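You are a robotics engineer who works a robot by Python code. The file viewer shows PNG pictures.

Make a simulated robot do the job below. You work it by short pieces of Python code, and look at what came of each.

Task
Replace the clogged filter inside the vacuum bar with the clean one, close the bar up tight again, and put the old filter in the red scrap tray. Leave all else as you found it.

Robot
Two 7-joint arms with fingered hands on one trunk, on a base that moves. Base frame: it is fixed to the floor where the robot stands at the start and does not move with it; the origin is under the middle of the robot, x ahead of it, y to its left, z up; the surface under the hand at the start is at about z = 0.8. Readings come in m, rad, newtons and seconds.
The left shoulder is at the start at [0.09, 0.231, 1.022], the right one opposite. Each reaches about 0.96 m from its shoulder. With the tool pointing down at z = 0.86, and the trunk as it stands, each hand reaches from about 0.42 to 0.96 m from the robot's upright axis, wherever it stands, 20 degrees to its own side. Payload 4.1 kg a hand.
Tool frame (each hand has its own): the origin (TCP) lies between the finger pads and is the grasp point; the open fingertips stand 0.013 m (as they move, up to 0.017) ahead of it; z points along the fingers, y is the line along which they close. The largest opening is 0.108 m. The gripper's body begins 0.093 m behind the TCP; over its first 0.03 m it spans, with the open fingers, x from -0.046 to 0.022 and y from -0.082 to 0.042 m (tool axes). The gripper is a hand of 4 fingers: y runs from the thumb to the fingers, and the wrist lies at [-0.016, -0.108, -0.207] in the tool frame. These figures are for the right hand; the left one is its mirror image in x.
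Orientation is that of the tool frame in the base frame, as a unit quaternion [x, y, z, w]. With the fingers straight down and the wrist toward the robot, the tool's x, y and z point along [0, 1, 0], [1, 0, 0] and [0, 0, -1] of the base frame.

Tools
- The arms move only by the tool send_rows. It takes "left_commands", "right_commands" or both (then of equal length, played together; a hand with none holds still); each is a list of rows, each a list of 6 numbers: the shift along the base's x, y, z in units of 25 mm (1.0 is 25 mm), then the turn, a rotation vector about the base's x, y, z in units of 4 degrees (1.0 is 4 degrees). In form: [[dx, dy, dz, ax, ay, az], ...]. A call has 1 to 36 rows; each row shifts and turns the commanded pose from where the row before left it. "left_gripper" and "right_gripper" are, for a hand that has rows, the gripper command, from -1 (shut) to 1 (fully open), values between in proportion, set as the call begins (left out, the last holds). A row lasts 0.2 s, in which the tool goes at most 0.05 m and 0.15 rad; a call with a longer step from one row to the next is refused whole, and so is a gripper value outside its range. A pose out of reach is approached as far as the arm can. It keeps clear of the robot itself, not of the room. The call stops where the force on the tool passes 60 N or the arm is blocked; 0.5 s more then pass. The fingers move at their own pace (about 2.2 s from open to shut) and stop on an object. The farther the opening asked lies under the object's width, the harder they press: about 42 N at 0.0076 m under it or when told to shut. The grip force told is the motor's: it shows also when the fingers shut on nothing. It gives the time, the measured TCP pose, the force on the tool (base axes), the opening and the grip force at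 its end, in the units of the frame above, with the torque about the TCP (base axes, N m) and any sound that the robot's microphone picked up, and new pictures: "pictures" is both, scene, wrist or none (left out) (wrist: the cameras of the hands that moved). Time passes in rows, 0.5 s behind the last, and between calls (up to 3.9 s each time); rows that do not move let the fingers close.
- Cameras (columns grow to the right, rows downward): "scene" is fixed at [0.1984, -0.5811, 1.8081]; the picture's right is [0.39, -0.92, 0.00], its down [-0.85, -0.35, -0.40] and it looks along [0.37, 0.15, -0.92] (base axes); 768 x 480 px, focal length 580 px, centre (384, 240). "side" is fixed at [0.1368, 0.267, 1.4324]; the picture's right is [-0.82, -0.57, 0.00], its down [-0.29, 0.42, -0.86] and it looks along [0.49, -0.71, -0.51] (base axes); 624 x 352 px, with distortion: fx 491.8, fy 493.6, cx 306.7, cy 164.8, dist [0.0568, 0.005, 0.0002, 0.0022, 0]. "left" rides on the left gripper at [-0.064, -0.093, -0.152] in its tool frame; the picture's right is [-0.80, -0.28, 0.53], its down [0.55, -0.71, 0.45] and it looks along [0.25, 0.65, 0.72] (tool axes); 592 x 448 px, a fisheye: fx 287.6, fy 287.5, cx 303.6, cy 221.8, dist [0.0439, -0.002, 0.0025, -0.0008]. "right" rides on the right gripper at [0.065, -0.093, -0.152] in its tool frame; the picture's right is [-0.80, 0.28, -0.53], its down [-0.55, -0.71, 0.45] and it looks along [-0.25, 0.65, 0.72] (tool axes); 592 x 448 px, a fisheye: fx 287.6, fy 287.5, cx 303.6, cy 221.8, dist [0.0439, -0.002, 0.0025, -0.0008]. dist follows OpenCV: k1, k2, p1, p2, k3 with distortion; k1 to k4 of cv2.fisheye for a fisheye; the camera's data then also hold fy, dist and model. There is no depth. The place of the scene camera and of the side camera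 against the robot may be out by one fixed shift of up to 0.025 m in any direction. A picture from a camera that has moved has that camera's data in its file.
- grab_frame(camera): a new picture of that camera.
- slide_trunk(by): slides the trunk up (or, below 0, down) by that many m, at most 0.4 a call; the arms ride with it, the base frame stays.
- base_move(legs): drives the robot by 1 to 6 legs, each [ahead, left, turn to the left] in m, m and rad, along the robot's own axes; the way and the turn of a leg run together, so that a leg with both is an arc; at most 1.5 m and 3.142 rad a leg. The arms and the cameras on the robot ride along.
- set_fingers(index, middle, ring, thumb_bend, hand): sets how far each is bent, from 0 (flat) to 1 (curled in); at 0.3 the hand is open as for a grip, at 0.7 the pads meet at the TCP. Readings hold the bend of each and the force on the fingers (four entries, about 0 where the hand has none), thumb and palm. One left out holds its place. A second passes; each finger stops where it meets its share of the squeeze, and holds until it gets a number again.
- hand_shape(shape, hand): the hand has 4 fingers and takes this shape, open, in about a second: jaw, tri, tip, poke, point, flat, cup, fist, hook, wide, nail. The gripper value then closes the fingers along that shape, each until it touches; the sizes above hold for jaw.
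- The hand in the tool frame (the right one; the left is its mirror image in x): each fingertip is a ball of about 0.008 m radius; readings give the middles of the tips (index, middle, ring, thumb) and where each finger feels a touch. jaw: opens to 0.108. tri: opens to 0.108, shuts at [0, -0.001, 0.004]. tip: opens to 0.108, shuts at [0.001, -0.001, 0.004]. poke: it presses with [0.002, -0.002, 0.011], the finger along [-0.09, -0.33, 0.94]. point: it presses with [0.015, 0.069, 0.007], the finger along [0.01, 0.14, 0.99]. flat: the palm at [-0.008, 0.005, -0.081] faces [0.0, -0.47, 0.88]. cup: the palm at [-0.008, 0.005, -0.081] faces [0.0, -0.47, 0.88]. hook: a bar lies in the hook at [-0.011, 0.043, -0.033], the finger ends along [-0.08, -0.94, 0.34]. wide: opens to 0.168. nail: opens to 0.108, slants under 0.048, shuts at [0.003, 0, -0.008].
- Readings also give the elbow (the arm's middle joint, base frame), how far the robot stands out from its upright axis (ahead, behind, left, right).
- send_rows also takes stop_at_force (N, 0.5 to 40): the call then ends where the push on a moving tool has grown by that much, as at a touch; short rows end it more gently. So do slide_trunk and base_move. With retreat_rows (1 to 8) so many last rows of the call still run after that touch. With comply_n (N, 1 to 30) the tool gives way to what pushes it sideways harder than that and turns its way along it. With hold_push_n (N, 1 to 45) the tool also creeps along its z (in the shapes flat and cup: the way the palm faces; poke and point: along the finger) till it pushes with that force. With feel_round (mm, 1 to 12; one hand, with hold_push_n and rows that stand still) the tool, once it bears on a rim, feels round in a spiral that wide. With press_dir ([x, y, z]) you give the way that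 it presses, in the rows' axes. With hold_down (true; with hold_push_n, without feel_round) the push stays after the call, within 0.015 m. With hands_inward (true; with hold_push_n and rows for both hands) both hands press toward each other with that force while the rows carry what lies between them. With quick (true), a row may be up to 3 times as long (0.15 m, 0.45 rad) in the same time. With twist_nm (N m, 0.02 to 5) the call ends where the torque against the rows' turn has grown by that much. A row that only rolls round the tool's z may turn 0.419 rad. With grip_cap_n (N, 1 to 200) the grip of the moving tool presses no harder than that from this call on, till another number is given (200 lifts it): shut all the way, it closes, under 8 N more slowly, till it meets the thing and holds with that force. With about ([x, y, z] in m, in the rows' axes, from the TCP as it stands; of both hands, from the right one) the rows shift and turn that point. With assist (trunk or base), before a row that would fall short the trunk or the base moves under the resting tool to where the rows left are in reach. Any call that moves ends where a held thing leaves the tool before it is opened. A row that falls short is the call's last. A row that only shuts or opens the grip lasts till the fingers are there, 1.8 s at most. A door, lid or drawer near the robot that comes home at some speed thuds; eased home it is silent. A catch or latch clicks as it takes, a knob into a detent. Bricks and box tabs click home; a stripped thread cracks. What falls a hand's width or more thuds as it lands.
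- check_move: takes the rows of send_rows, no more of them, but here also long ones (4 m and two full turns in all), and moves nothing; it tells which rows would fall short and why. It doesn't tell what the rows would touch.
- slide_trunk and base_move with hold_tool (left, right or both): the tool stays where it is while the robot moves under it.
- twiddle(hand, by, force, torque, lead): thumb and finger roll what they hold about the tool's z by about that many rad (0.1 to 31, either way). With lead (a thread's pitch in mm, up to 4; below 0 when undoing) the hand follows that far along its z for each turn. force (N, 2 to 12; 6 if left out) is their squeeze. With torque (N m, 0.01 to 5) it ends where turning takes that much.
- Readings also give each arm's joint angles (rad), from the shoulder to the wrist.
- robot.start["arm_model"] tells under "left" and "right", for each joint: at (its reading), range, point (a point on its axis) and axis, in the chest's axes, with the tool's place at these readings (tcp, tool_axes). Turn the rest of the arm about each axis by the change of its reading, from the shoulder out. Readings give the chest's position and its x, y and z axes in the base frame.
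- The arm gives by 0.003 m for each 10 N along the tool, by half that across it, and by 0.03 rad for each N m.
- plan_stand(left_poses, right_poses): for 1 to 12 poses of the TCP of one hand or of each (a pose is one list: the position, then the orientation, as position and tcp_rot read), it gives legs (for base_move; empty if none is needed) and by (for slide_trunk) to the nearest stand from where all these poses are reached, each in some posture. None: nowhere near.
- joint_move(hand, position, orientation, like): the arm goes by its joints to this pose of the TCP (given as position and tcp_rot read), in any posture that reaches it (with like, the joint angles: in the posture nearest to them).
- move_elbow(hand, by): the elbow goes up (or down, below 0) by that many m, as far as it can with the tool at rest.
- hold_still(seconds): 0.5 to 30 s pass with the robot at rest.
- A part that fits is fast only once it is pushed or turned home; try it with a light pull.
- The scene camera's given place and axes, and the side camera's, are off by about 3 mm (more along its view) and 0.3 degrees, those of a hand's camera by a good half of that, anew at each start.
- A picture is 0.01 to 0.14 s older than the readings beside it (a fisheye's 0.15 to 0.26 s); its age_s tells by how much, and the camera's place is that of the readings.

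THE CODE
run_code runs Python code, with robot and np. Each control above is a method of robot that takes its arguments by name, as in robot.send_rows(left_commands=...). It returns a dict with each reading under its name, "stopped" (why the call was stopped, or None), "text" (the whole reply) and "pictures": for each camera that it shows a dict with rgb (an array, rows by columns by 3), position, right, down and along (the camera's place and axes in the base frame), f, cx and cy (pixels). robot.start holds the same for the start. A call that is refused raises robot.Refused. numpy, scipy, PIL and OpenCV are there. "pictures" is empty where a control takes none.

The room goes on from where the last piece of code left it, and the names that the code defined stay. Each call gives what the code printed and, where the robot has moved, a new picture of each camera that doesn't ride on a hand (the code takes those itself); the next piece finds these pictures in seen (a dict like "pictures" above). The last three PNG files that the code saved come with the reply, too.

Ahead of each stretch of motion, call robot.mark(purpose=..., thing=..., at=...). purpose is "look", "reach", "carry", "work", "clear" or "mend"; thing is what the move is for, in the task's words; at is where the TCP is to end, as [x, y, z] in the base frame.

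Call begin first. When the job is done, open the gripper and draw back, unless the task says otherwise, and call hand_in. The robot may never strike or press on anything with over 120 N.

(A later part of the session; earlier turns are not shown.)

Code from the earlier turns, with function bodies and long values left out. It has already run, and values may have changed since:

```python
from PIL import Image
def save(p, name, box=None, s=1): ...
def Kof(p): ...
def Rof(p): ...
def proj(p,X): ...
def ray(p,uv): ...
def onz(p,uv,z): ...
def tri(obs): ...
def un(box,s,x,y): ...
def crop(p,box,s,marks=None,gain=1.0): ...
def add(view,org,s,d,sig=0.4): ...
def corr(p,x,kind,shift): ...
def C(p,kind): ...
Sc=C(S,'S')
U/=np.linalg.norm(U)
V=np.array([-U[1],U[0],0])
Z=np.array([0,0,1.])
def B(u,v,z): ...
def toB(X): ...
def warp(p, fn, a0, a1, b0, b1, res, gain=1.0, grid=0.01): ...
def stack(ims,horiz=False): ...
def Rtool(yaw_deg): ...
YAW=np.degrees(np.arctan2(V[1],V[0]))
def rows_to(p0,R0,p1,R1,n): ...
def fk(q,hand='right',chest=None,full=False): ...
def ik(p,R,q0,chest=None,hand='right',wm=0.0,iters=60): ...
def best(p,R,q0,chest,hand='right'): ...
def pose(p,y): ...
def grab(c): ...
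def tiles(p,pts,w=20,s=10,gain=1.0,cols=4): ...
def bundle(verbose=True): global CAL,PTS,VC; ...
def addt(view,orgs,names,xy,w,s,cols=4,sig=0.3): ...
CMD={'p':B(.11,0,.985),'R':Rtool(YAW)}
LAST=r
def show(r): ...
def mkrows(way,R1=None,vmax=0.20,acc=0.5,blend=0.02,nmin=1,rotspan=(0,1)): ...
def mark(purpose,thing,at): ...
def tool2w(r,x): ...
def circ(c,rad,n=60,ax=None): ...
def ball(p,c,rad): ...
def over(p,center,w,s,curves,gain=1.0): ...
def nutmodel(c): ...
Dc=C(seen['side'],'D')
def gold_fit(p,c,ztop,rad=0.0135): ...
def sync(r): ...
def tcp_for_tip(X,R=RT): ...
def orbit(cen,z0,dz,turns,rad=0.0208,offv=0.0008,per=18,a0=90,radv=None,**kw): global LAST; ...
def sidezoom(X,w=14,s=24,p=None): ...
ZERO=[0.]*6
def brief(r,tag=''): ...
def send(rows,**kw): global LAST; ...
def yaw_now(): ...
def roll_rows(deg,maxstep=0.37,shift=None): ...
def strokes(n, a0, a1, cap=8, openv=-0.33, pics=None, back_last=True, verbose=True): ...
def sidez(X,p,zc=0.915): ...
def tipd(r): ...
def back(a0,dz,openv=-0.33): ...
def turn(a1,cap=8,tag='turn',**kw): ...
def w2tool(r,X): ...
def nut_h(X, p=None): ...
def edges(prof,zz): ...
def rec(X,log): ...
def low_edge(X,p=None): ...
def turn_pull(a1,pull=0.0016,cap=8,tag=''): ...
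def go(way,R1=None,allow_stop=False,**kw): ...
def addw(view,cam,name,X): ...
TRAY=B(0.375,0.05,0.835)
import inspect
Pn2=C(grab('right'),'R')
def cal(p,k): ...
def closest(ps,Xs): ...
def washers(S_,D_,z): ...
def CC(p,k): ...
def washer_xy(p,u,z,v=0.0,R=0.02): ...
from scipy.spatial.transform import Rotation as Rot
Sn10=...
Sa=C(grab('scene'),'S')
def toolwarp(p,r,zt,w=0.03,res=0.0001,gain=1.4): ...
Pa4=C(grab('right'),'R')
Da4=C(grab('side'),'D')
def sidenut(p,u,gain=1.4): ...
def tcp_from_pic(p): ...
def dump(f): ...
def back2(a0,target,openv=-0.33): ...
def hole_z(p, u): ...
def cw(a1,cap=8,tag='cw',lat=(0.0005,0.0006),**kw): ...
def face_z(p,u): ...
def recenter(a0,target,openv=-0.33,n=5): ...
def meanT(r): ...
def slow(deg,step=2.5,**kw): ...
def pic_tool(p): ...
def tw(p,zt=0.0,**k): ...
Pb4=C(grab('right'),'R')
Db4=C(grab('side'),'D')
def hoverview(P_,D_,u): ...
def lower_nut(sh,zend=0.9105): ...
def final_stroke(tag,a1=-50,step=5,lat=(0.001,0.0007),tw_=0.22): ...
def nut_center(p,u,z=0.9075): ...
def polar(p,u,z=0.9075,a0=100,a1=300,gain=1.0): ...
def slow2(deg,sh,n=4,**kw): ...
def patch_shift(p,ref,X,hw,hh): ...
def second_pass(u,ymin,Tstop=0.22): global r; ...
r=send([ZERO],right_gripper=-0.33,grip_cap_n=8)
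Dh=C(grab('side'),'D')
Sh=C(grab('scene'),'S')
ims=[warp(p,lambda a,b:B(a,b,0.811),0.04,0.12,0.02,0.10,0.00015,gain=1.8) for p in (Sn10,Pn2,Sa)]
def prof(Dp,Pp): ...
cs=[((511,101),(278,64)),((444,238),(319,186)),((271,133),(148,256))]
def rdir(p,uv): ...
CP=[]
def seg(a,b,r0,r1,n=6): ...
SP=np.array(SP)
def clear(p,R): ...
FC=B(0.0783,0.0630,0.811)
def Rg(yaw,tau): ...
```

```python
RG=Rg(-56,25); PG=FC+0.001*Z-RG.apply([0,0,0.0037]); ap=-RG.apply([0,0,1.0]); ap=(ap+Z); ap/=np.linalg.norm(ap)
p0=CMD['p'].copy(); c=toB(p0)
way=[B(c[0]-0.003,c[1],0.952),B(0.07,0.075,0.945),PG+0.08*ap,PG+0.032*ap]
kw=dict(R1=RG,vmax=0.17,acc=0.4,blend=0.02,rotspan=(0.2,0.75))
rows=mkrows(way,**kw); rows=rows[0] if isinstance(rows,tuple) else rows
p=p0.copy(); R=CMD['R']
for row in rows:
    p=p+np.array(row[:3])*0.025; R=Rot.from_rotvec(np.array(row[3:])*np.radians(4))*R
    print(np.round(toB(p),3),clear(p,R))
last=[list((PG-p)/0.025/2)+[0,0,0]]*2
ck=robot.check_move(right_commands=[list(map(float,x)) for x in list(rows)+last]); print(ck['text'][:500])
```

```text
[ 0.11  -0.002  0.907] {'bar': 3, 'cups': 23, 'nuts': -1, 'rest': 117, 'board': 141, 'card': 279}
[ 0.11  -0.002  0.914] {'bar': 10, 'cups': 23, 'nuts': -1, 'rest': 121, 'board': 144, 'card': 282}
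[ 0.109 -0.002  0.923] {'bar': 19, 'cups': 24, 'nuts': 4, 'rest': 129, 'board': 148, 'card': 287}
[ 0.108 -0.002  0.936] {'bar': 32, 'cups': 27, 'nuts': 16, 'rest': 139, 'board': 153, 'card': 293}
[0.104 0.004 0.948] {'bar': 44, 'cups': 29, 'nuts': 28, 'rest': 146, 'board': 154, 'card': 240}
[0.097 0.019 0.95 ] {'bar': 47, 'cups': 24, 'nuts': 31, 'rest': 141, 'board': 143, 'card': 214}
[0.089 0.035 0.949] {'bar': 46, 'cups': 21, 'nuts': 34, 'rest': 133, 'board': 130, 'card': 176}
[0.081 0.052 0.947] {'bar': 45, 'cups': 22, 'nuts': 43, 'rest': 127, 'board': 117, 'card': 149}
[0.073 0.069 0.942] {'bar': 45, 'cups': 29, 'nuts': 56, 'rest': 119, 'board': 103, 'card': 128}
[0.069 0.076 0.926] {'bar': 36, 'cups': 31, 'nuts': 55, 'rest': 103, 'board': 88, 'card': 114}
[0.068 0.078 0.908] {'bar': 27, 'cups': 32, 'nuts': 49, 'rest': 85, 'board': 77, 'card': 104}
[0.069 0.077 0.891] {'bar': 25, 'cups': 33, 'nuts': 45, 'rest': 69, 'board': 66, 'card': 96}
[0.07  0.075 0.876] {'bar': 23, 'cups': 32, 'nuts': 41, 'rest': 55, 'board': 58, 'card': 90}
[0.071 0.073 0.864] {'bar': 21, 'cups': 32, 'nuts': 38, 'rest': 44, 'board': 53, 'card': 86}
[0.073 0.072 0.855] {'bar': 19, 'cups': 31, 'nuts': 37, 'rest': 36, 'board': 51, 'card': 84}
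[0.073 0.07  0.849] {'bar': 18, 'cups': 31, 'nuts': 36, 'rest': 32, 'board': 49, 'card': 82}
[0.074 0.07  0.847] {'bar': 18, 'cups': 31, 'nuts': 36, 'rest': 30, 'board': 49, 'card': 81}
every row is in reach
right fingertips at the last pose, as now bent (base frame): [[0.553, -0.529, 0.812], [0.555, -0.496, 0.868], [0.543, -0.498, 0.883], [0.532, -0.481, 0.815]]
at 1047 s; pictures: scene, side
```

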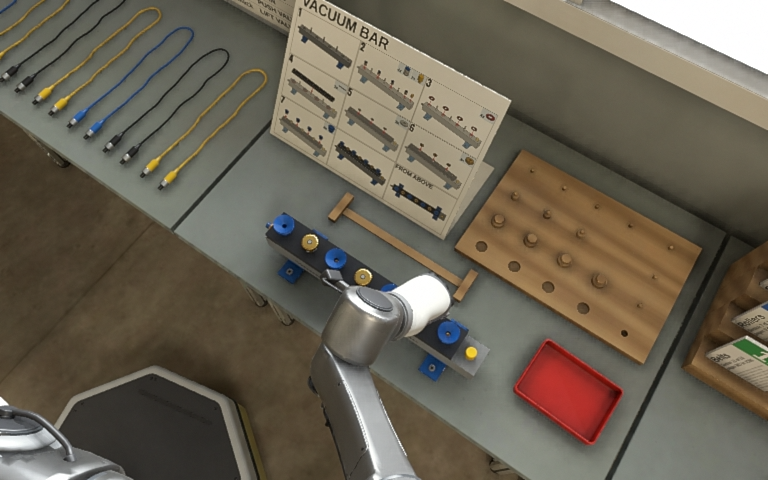

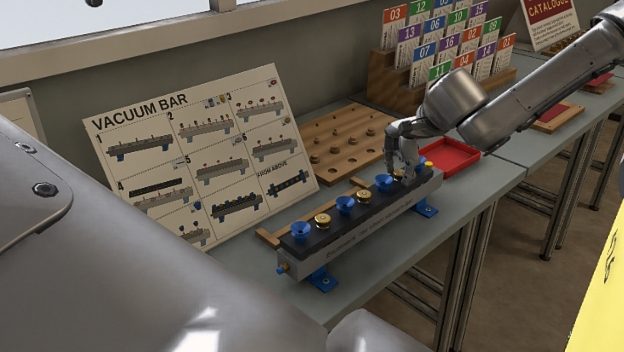

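```python
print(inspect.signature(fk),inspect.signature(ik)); dump(fk); dump(ik)
am=robot.start['arm_model']['right']; print(am if not isinstance(am,dict) else {k:v for k,v in am.items()})
```

```text
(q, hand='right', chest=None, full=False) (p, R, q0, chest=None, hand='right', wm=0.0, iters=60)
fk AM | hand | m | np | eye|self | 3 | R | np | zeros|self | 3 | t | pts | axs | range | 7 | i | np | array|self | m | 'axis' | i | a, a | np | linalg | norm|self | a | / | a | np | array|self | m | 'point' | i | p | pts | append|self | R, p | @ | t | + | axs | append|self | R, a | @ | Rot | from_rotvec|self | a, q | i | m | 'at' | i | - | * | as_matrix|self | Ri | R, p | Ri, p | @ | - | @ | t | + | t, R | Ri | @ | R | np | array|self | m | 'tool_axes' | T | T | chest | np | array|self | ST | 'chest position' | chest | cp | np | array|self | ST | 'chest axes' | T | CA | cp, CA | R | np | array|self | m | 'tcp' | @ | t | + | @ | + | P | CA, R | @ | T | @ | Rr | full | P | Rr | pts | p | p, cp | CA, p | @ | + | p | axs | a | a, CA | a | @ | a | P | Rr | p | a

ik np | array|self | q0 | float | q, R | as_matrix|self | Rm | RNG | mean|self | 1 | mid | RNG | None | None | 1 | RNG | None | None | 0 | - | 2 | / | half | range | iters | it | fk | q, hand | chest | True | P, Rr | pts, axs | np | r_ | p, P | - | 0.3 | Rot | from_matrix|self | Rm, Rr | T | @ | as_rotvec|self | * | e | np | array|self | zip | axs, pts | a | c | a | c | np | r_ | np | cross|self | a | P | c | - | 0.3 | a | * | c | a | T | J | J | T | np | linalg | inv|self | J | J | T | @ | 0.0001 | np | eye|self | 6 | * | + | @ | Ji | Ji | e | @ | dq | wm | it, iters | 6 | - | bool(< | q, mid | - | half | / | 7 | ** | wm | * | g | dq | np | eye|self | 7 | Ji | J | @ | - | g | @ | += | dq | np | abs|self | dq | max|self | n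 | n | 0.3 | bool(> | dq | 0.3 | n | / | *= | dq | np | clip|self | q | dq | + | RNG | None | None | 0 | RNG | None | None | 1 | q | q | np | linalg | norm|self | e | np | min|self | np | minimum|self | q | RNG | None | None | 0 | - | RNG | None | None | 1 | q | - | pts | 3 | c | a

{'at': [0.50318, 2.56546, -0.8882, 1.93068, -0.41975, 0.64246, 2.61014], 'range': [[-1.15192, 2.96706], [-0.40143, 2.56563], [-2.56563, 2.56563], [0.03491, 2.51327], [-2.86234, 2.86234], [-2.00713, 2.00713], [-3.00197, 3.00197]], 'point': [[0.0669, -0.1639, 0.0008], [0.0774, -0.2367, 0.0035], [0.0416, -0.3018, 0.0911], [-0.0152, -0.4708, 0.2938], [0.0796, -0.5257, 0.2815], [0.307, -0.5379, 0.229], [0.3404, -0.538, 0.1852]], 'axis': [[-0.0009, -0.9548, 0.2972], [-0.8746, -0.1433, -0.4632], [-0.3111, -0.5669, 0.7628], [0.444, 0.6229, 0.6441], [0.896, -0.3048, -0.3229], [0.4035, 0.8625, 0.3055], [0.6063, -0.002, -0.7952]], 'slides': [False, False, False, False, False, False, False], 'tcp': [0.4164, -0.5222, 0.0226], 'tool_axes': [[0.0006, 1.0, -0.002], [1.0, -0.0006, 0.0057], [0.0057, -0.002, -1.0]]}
at 1047 s; pictures: none, as the robot has not moved
```

```python
q=np.array(LAST['right_joint angles']); ch=np.array(LAST['chest position'])
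p=CMD['p'].copy(); R=CMD['R']
for row in list(rows)+last:
    p=p+np.array(row[:3])*0.025; R=Rot.from_rotvec(np.array(row[3:])*np.radians(4))*R
    q=ik(p,R,q,chest=ch)[0]
P_,R_,pts,axs=fk(q,chest=ch,full=True)
print(np.round(q,2)); 
for x in pts[3:]: print(np.round(toB(x),3))
q2=np.array([0.812,0.81,-1.312,1.868,0.335,-1.208,1.48]); print('pk1 pick'); 
for x in fk(q2,chest=ch,full=True)[2][3:]: print(np.round(toB(x),3))
```

```text
[ 0.73  1.08 -1.19  1.69  0.74 -1.8   1.87]
[ 0.161 -0.178  1.122]
[ 0.099 -0.103  1.07 ]
[-0.053  0.064  1.01 ]
[-0.015  0.067  0.97 ]
pk1 pick
[ 0.074 -0.139  1.075]
[-0.02  -0.101  1.033]
[-0.24  -0.022  1.018]
[-0.245  0.011  0.974]
at 1047 s; pictures: none, as the robot has not moved
```

```python
mark('mend','old filter',PG)
r=go(way,grip=-0.36,tail=1,**kw); brief(r,'pre')
Pi=C(grab('right'),'R'); Si=C(grab('scene'),'S')
def filt_curves(c,ang=34):
    a=np.cos(np.radians(ang))*U+np.sin(np.radians(ang))*V; b=np.cross(Z,a); t=np.linspace(0,2*np.pi,60)[:,None]
    return [c+s*0.0125*a+0.01*(np.cos(t)*b+np.sin(t)*Z) for s in (-1,1)]
im,org=over(Pi,FC,45,9,filt_curves(FC),1.8); im.save('a.png')
Image.fromarray(Pi['rgb']).resize((1184,896),Image.BICUBIC).save('b.png')
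print(toB(pic_tool(Pi)['right_position']))
```

```text
t 1050.5 stop None | pos [ 0.5513 -0.5029  0.8472] B [0.0739 0.0707 0.8472] | cmdB [0.0736 0.07   0.8466] | F [0.1, 0.1, -0.9] T [-0.02, 0.03, 0.02] | open 0.0354 grip 0.0 [0.0, 0.0, 0.0, 0.0, 0.0, 0.0]
   q [0.756, 1.107, -1.155, 1.749, 0.763, -1.861, 1.861] tips [0.0003, 0.0247, 0.0041] [-0.0018, -0.0255, 0.0028] rotErr [-3.9 -3.5 -1.2]
   >> right joints allow a turn about the tool's z of: [1.745, -3.316]
pre t1050.5 B(73.9,70.7,847.2) F(-0.1,0.1,-0.9) Tz0.02 open35.4 ff0.0,0.0 rot[-4. -4. -1.] 
[0.0734 0.071  0.8468]
at 1051 s; pictures: scene, side, a.png, b.png
```

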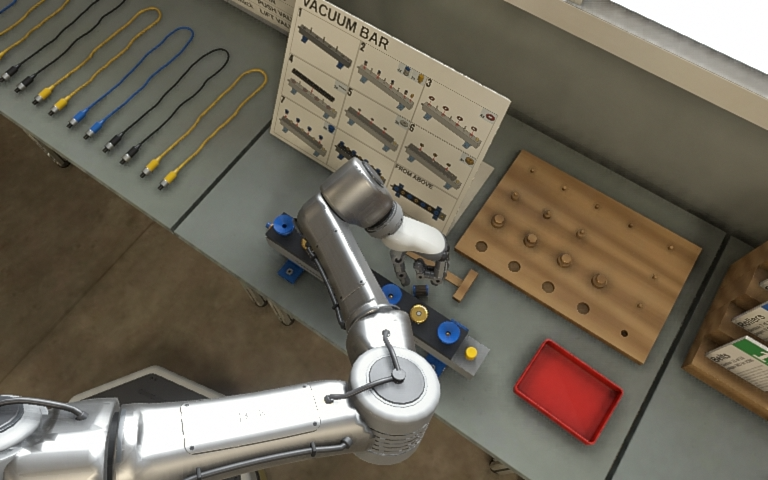

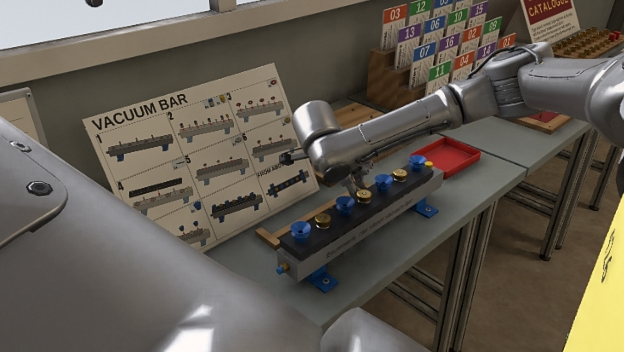

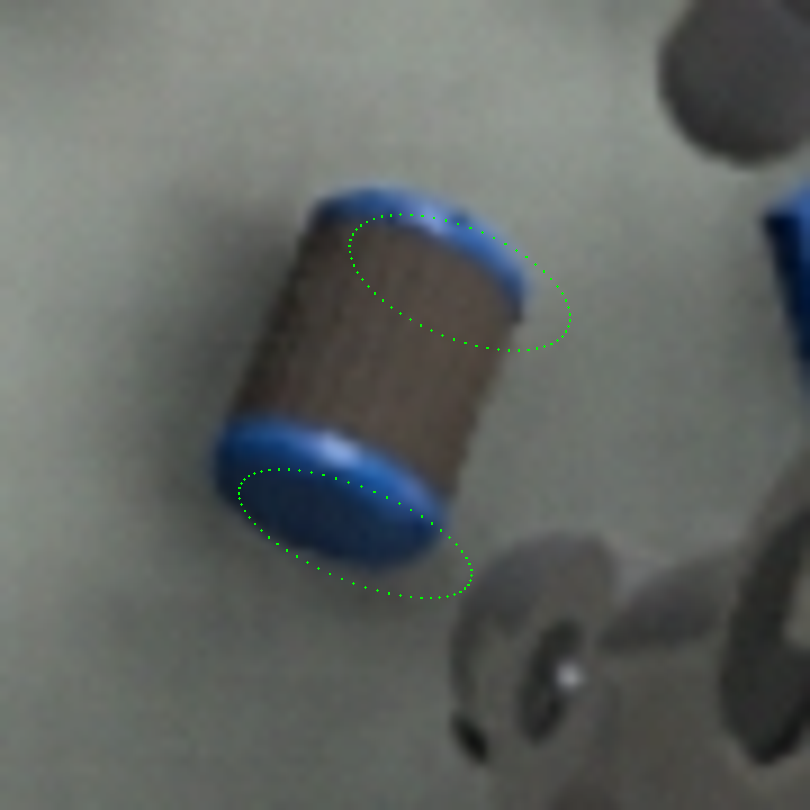

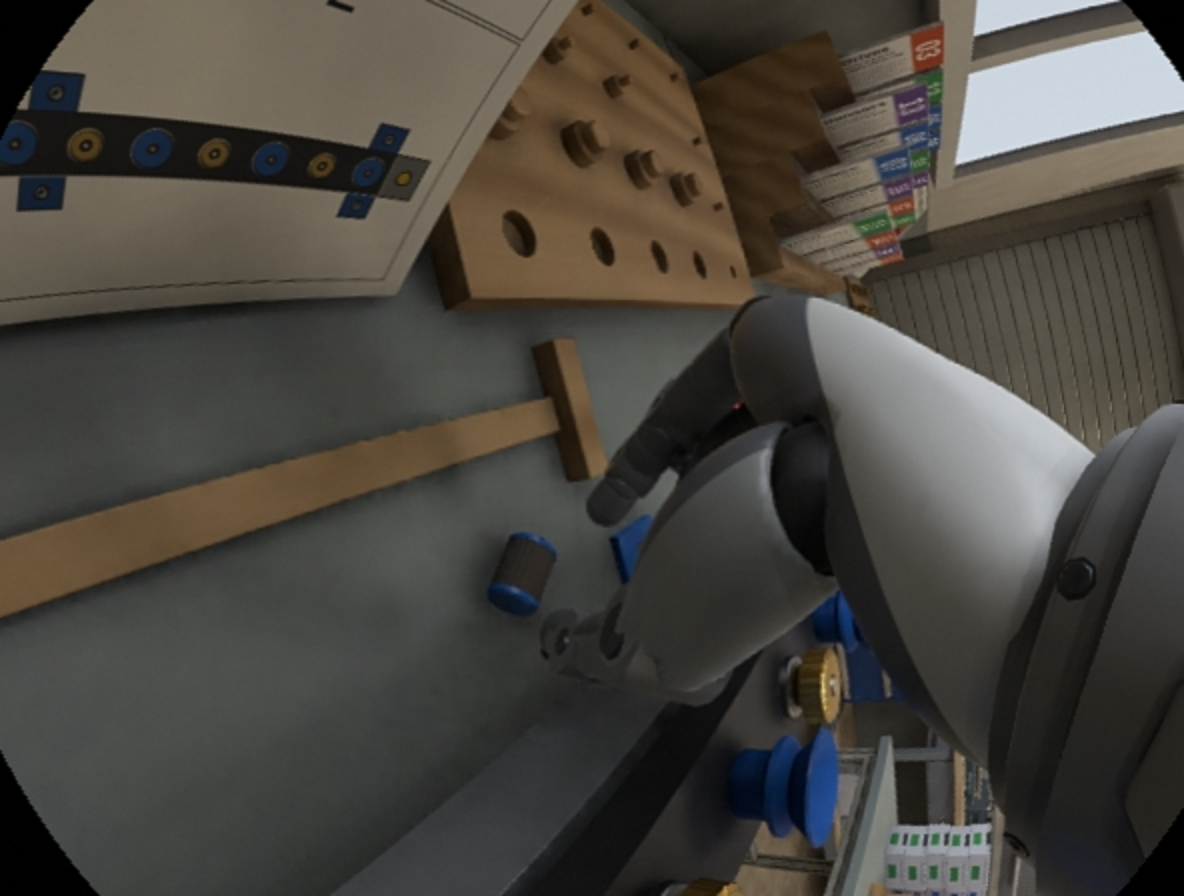

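```python
ims=[warp(p,lambda a,b:B(a,b,0.811),0.045,0.115,0.03,0.10,0.00013,gain=1.8,grid=0.005) for p in (Sn10,Si,Pi)]
stack(ims,True).save('a.png')
outs=[]
for c,ang in ((B(0.0765,0.0660,0.811),36),(B(0.0772,0.0665,0.811),38)):
    im,org=over(Pi,FC,40,9,filt_curves(c,ang),1.8); outs.append(im)
stack(outs,True).save('b.png')
```

```text
at 1051 s; pictures: a.png, b.png
```

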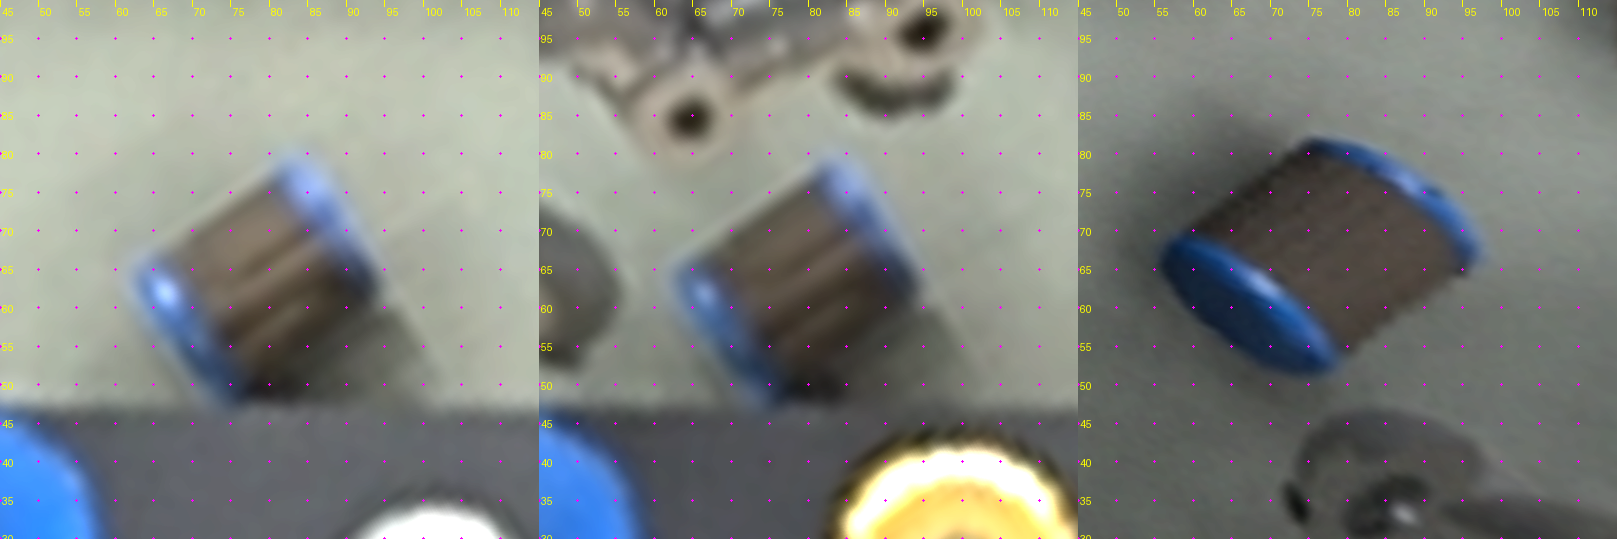

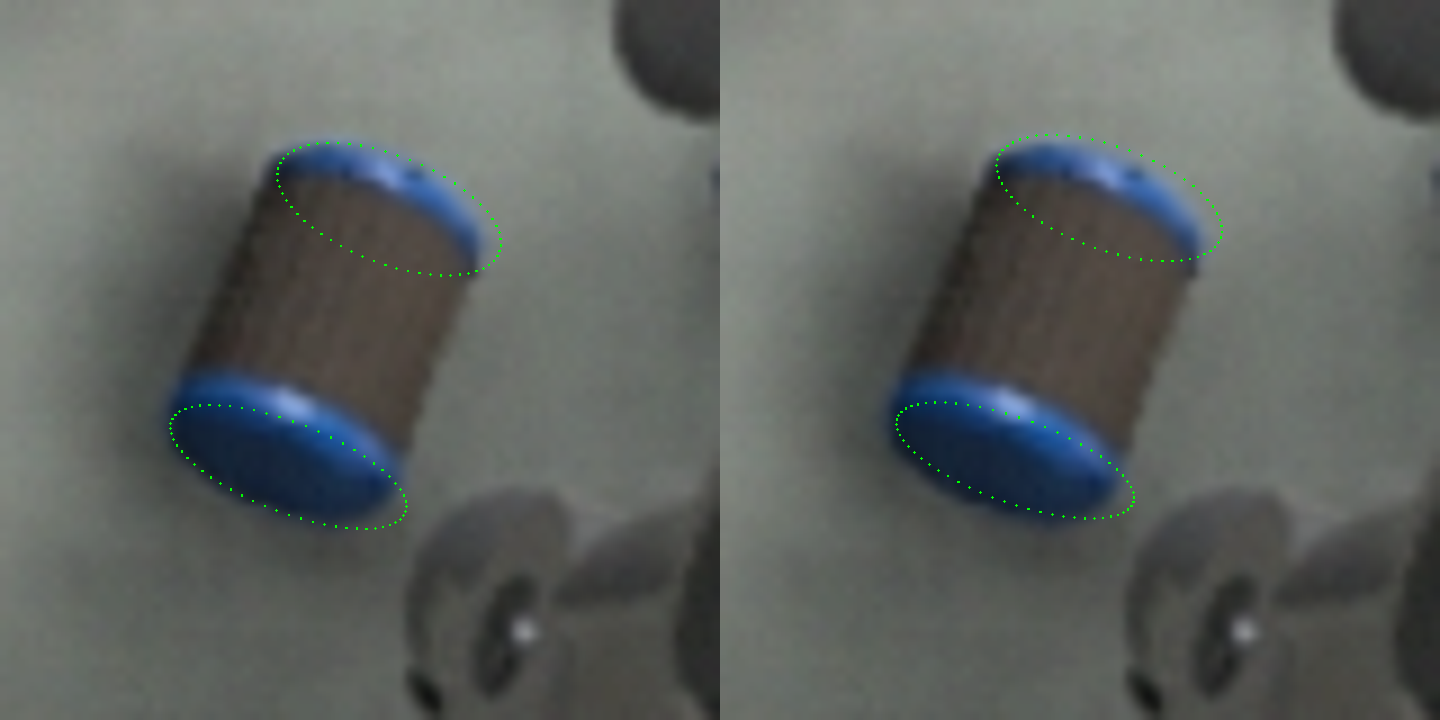

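```python
PG2=PG+0.002*V-0.0006*U-0.0008*Z
r=go([PG2+0.012*ap,PG2],vmax=0.04,blend=0.003,stop_at_force=3,allow_stop=True,tail=1); brief(r,'at')
Pj=C(grab('right'),'R'); Sj=C(grab('scene'),'S')
tj=pic_tool(Pj); o=tool2w(tj,np.array([0,0,0.0037])); print(toB(o))
im,org=over(Pj,o,55,7,filt_curves(o),1.8)
stack([im,warp(Sj,lambda a,b:B(a,b,0.811),0.03,0.13,0.02,0.12,0.00013,gain=1.8,grid=0.005)],True).save('a.png')
```

```text
t 1052.5 stop None | pos [ 0.5471 -0.5038  0.8153] B [0.0756 0.0667 0.8153] | cmdB [0.0768 0.0663 0.8146] | F [0.5, -0.1, 0.5] T [0.01, -0.01, 0.0] | open 0.0354 grip 0.0 [0.0, 0.0, 0.0, 0.0, 0.0, 0.0]
   q [0.735, 1.084, -1.197, 1.705, 0.738, -1.806, 1.881] tips [0.0003, 0.0247, 0.0041] [-0.0018, -0.0255, 0.0028] rotErr [-2.  -3.2 -1.7]
   >> right joints allow a turn about the tool's z of: [1.745, -3.142]
at t1052.5 B(75.6,66.7,815.3) F(-0.0,0.5,0.5) Tz0.00 open35.4 ff0.0,0.0 rot[-2. -3. -2.] 
[0.0776 0.0664 0.8122]
at 1053 s; pictures: scene, side, a.png
```

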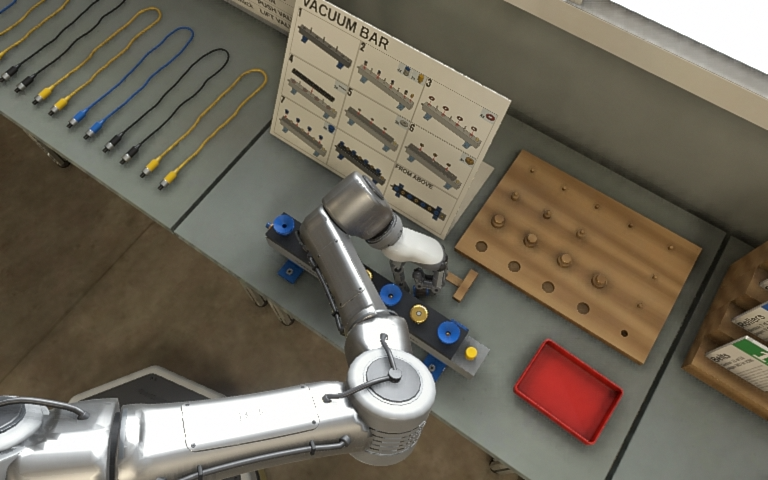

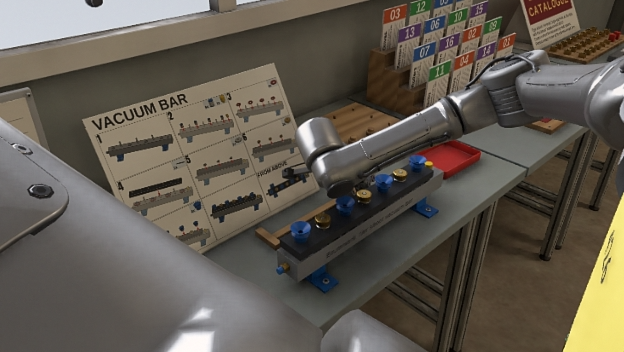

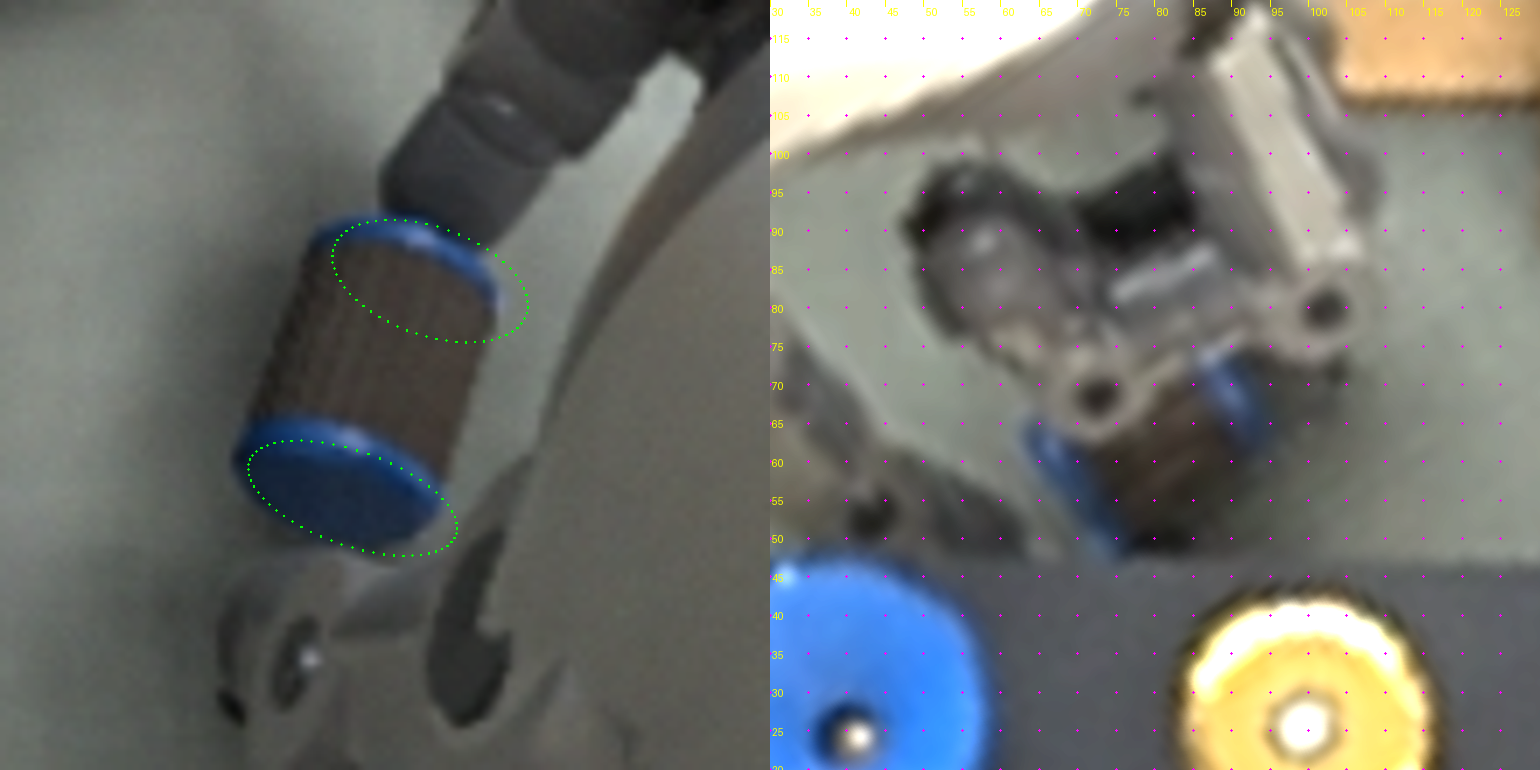

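```python
r=send([[0,0,-0.035,0,0,0]]+[ZERO]*6,right_gripper=-1.0,grip_cap_n=10); brief(r,'grip'); print(tipd(r),r['right_touch'],r['right_fingertips'])
Pk=C(grab('right'),'R'); tj=pic_tool(Pk); o=tool2w(tj,np.array([0,0,0.0037]))
im,org=over(Pk,o,55,7,filt_curves(o),1.8); im.save('a.png')
ims=warp(C(grab('scene'),'S'),lambda a,b:B(a,b,0.825),0.26,0.48,-0.04,0.15,0.0003,gain=1.2); ims.save('b.png')
```

```text
grip t1054.8 B(76.8,67.3,815.9) F(-0.0,0.2,-0.1) Tz0.00 open23.6 ff8.9,8.8 rot[-4. -4. -1.] 
0.037911607721118866 [[0.0002, 0.0125, 0.0042], None, None, [0.0008, -0.0137, 0.0017]] [[0.001, 0.0179, 0.0051], [-0.0089, -0.0031, -0.0636], [-0.0271, -0.0046, -0.0717], [-0.0014, -0.0198, 0.0019]]
at 1055 s; pictures: scene, side, a.png, b.png
```

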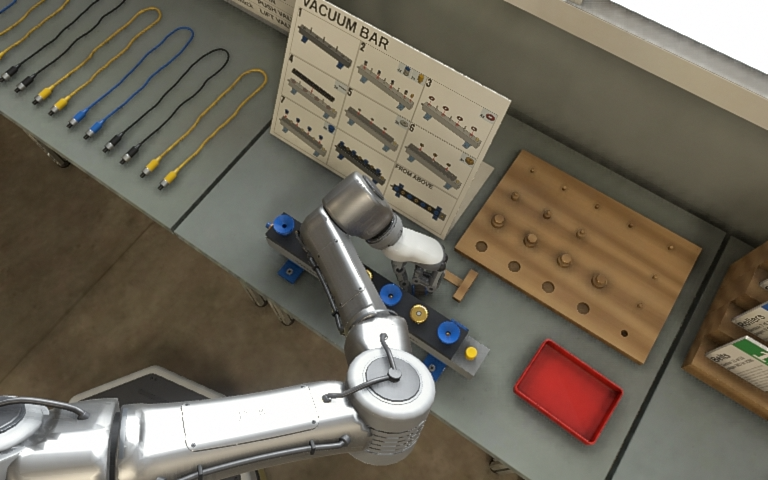

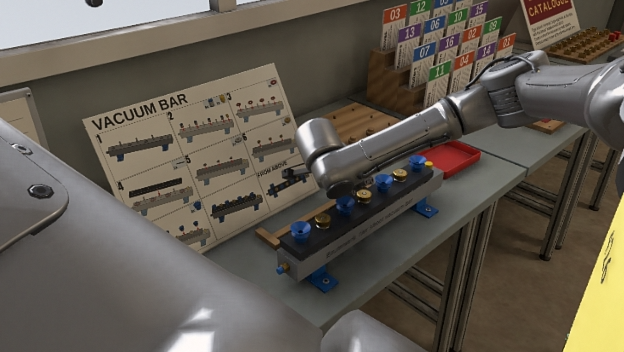

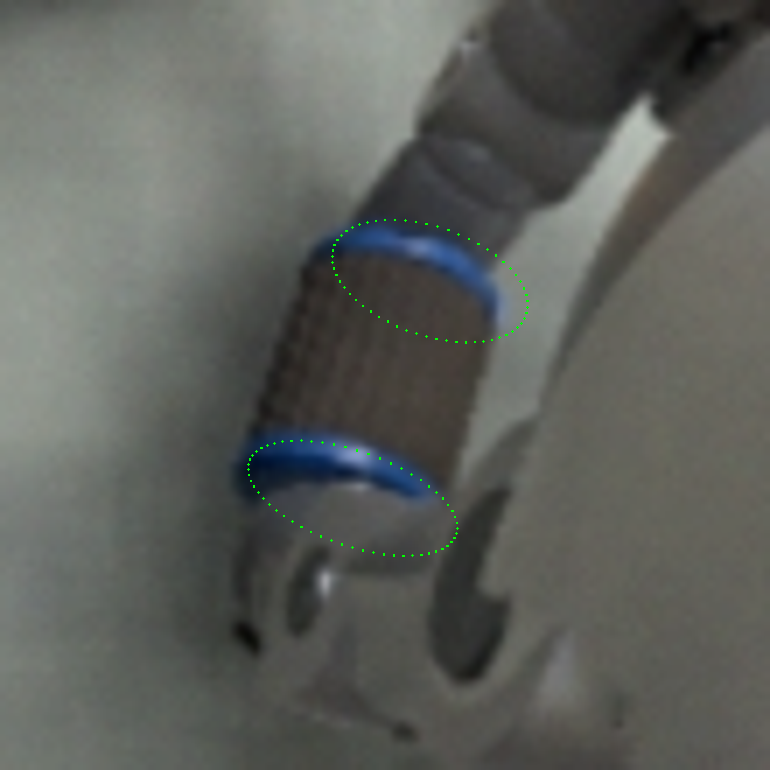

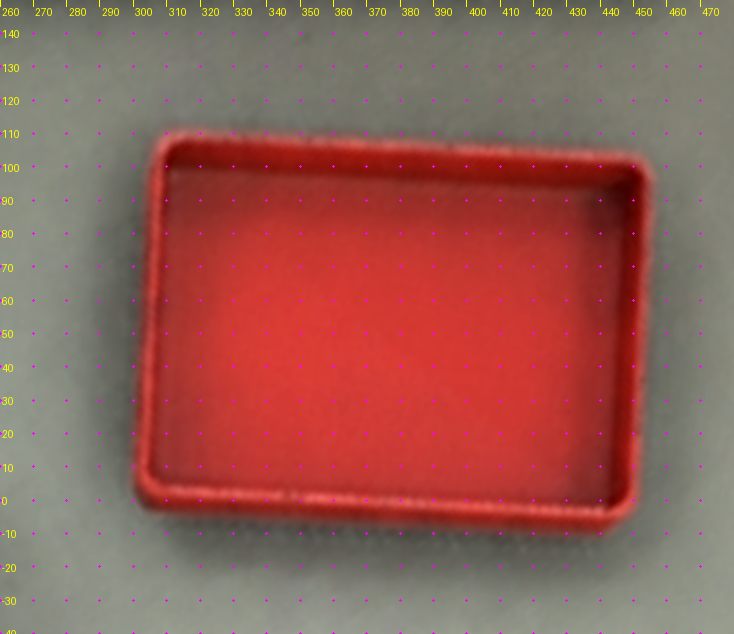

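```python
p0=CMD['p'].copy(); RF=Rtool(YAW-35)
way=[p0+0.085*ap,B(0.13,0.09,0.925),B(0.33,0.065,0.915),B(0.375,0.053,0.87),B(0.375,0.053,0.828)]
kw=dict(R1=RF,vmax=0.17,acc=0.35,blend=0.03,rotspan=(0.3,0.85))
rows=mkrows(way,**kw); rows=rows[0] if isinstance(rows,tuple) else rows
p=p0.copy(); R=CMD['R']; mins={}
for row in rows:
    p=p+np.array(row[:3])*0.025; R=Rot.from_rotvec(np.array(row[3:])*np.radians(4))*R
    for k,v in clear(p,R).items(): mins[k]=min(mins.get(k,999),v)
print(len(rows),mins,clear(p,R))
ck=robot.check_move(right_commands=[list(map(float,x)) for x in rows]+[[0,0,-0.45,0,0,0]]); print(ck['text'][:400])
if ck['text'].startswith('every row') and min(mins.values())>=10:
    mark('carry','old filter',B(0.375,0.053,0.818))
    r=go(way,tail=1,**kw); brief(r,'tray')
    Pl=C(grab('right'),'R'); Image.fromarray(Pl['rgb']).resize((1184,896),Image.BICUBIC).save('a.png')
```

```text
20 {'bar': 15, 'cups': 34, 'nuts': 38, 'rest': 12, 'board': 38, 'card': 69} {'bar': 66, 'cups': 78, 'nuts': 133, 'rest': 197, 'board': 68, 'card': 1000}
every row is in reach
right fingertips at the last pose, as now bent (base frame): [[0.487, -0.806, 0.814], [0.465, -0.798, 0.882], [0.45, -0.808, 0.889], [0.46, -0.781, 0.816]]
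t 1059.5 stop None | pos [ 0.475  -0.7927  0.8296] B [0.3732 0.0545 0.8296] | cmdB [0.375 0.053 0.828] | F [0.3, -0.4, 0.3] T [-0.01, 0.0, -0.02] | open 0.0244 grip 10.2 [8.6, 0.0, 0.1, 0.0, 8.6, 0.1]
   q [0.243, 1.593, -1.042, 1.447, 0.698, -0.454, 1.566] tips [-0.0001, 0.0173, 0.0046] [-0.0014, -0.0198, 0.0019] rotErr [-0.7  1.9 -4.7]
   >> right_touch: [[0.0002, 0.0128, 0.0036], -, -, [-0.0008, -0.0126, 0.0029]]
   >> right joints allow a turn about the tool's z of: [1.92, -0.349]
tray t1059.5 B(373.2,54.5,829.6) F(0.3,0.4,0.3) Tz-0.02 open24.4 ff8.6,8.6 rot[-1.  2. -5.]
at 1060 s; pictures: scene, side, a.png
```

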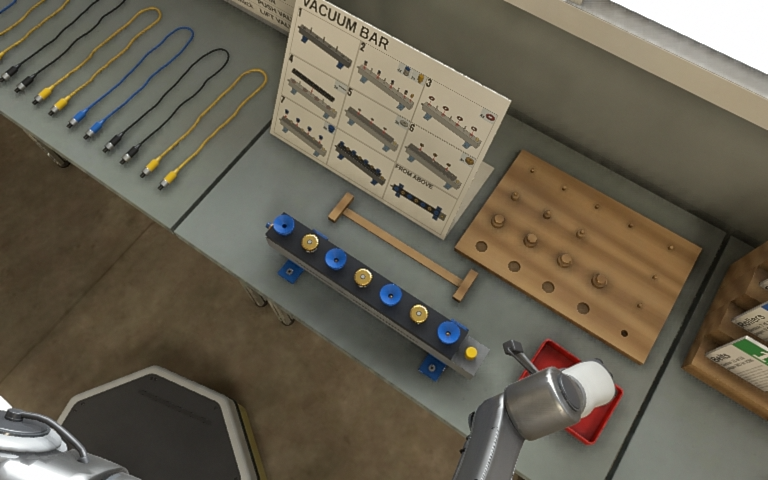

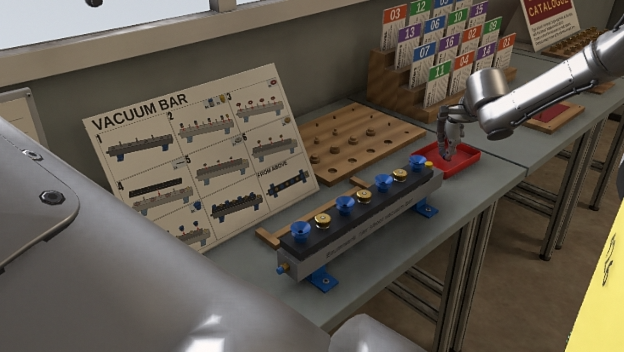

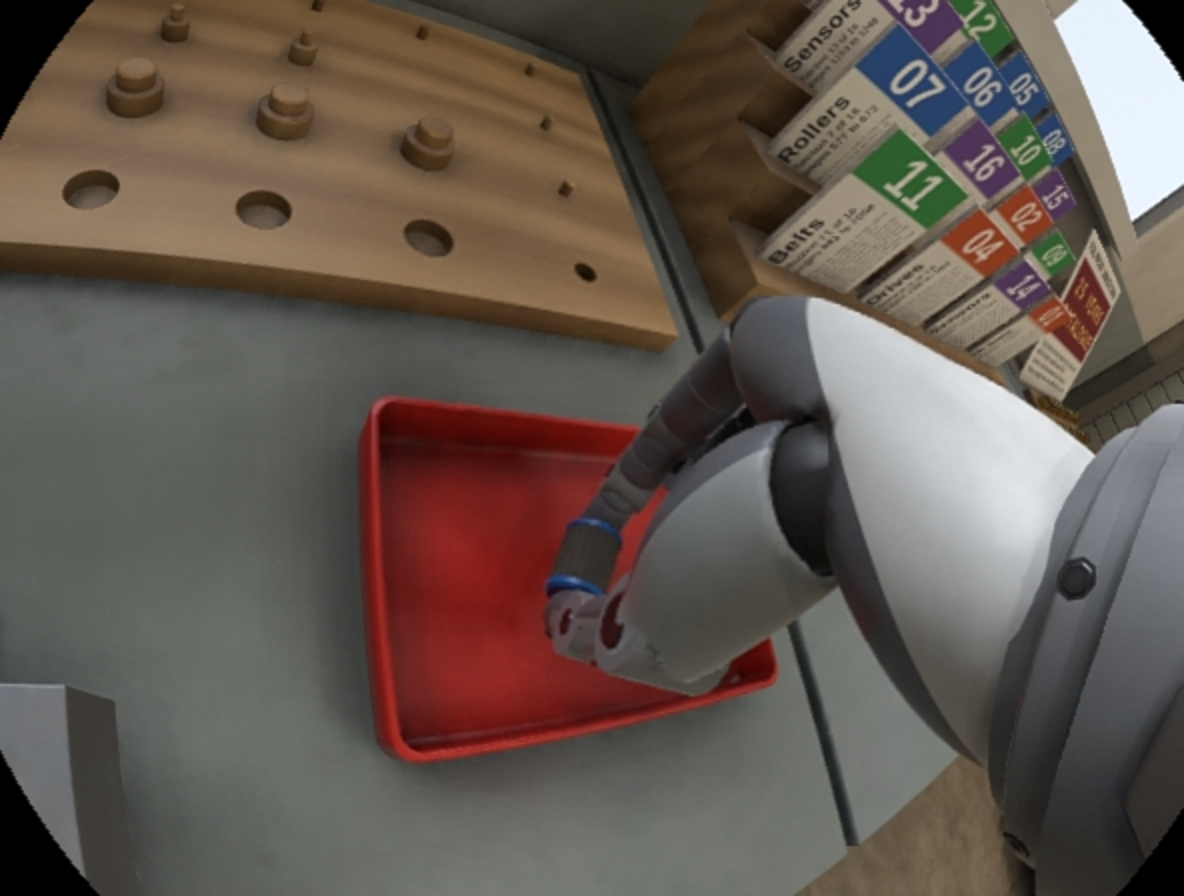

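```python
r=go([B(0.375,0.053,0.8145)],vmax=0.018,stop_at_force=2,allow_stop=True); brief(r,'down')
```

```text
t 1061.3 stop stopped in row 6 (right hand): the force on the tool changed by as much as was asked; the commanded pose now lies on the row's line, as far along as the tool got | pos [ 0.4729 -0.7937  0.8194] B [0.3746 0.0527 0.8194] | cmdB [0.3746 0.0527 0.8194] | F [0.1, 0.5, 0.1] T [0.02, 0.01, -0.01] | open 0.024 grip 10.1 [8.4, 0.1, 0.0, 0.0, 8.6, 0.0]
   q [0.232, 1.569, -1.037, 1.426, 0.677, -0.449, 1.571] tips [-0.0001, 0.0173, 0.0046] [-0.0022, -0.019, 0.0033] rotErr [-0.7  1.9 -4.7]
   >> right_touch: [[-0.0002, 0.0126, 0.004], -, -, [-0.0011, -0.0135, 0.0032]]
   >> right joints allow a turn about the tool's z of: [1.92, -0.349]
   >> stopped in row 6 (right hand): the force on the tool changed by as much as was asked; the commanded pose now lies on the row's line, as far along as the tool got
down t1061.3 B(374.6,52.7,819.4) F(-0.5,-0.0,0.1) Tz-0.01 open24.0 ff8.4,8.6 rot[-1.  2. -5.] stopped in row 6 (right hand): the force on the tool changed by as much as was asked; the commanded pose now lies on the row's line, as far along as the tool got stopped in row 6 (right hand): the force on the tool changed by as much as was asked; the commanded pose now lies on the row's line, as far along as the tool got
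at 1061 s; pictures: scene, side
```

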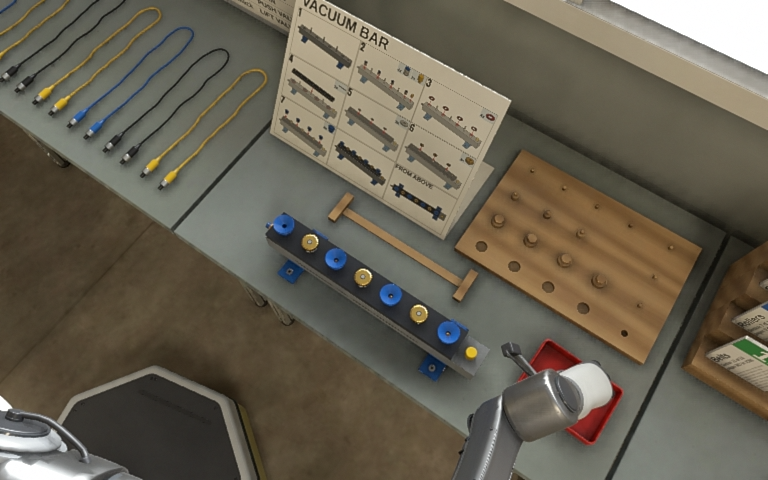

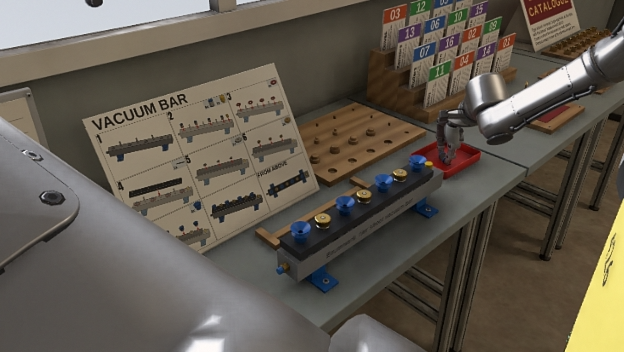

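```python
END=B(0.42,-0.08,1.02)
mark('clear','old filter',END)
r=send([ZERO]*2,right_gripper=-0.2); brief(r,'open')
if not r['stopped']:
    p0=CMD['p'].copy()
    r=go([p0+0.06*Z],vmax=0.15)
    way=[p0+0.10*Z,END]; kw=dict(R1=Rtool(YAW-35),vmax=0.22,blend=0.03)
    rows=mkrows(way,**kw); rows=rows[0] if isinstance(rows,tuple) else rows
    ck=robot.check_move(right_commands=[list(map(float,x)) for x in rows]); print(ck['text'][:300])
    if ck['text'].startswith('every row'):
        r=go(way,grip=1.0,grip_cap_n=200,tail=2,**kw)
    Pz=C(grab('right'),'R'); Sz=C(grab('scene'),'S'); Dz_=C(grab('side'),'D')
    Image.fromarray(Pz['rgb']).resize((1184,896),Image.BICUBIC).save('a.png')
    stack([crop(Sz,(230,130,650,460),2,gain=1.1),crop(Sc,(230,130,650,460),2,gain=1.1)],True).save('b.png')
    stack([crop(Dz_,(250,125,490,300),4,gain=1.3),crop(Dc,(250,125,490,300),4,gain=1.3)],True).save('c.png')
```

```text
open t1063.0 B(374.7,52.7,818.9) F(-0.0,-0.3,0.0) Tz0.01 open43.7 ff0.1,0.1 rot[-1.  2. -5.] 
t 1064.3 stop None | pos [ 0.4745 -0.7947  0.8777] B [0.3752 0.0544 0.8777] | cmdB [0.3746 0.0527 0.8794] | F [0.3, 0.5, 0.4] T [-0.01, 0.0, 0.0] | open 0.0441 grip 0.0 [0.0, 0.1, 0.0, 0.0, 0.1, 0.1]
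   q [0.262, 1.698, -1.035, 1.534, 0.796, -0.475, 1.517] tips [-0.0001, 0.0299, 0.0039] [-0.0019, -0.0299, 0.0032] rotErr [-1.5  3.7 -7.3]
   >> right joints allow a turn about the tool's z of: [1.92, -0.349]
every row is in reach
right fingertips at the last pose, as now bent (base frame): [[0.354, -0.833, 1.015], [0.325, -0.814, 1.07], [0.31, -0.825, 1.079], [0.313, -0.791, 1.016]]
t 1066.6 stop None | pos [ 0.3358 -0.8111  1.0196] B [ 0.4193 -0.0781  1.0196] | cmdB [ 0.42 -0.08  1.02] | F [-1.2, -0.8, -0.5] T [0.01, 0.0, 0.03] | open 0.105 grip 0.0 [0.0, 0.1, 0.0, 0.0, 0.0, 0.1]
   q [0.34, 2.217, -1.429, 1.798, 0.602, -0.087, 1.854] tips [0.0, 0.0608, 0.0032] [-0.0065, -0.061, 0.0022] rotErr [-2.6  1.1 -4.7]
   >> right_mean force: [-0.07, -0.28, 0.51]
   >> right joints allow a turn about the tool's z of: [2.618, -2.094]
at 1067 s; pictures: scene, side, a.png, b.png, c.png
```

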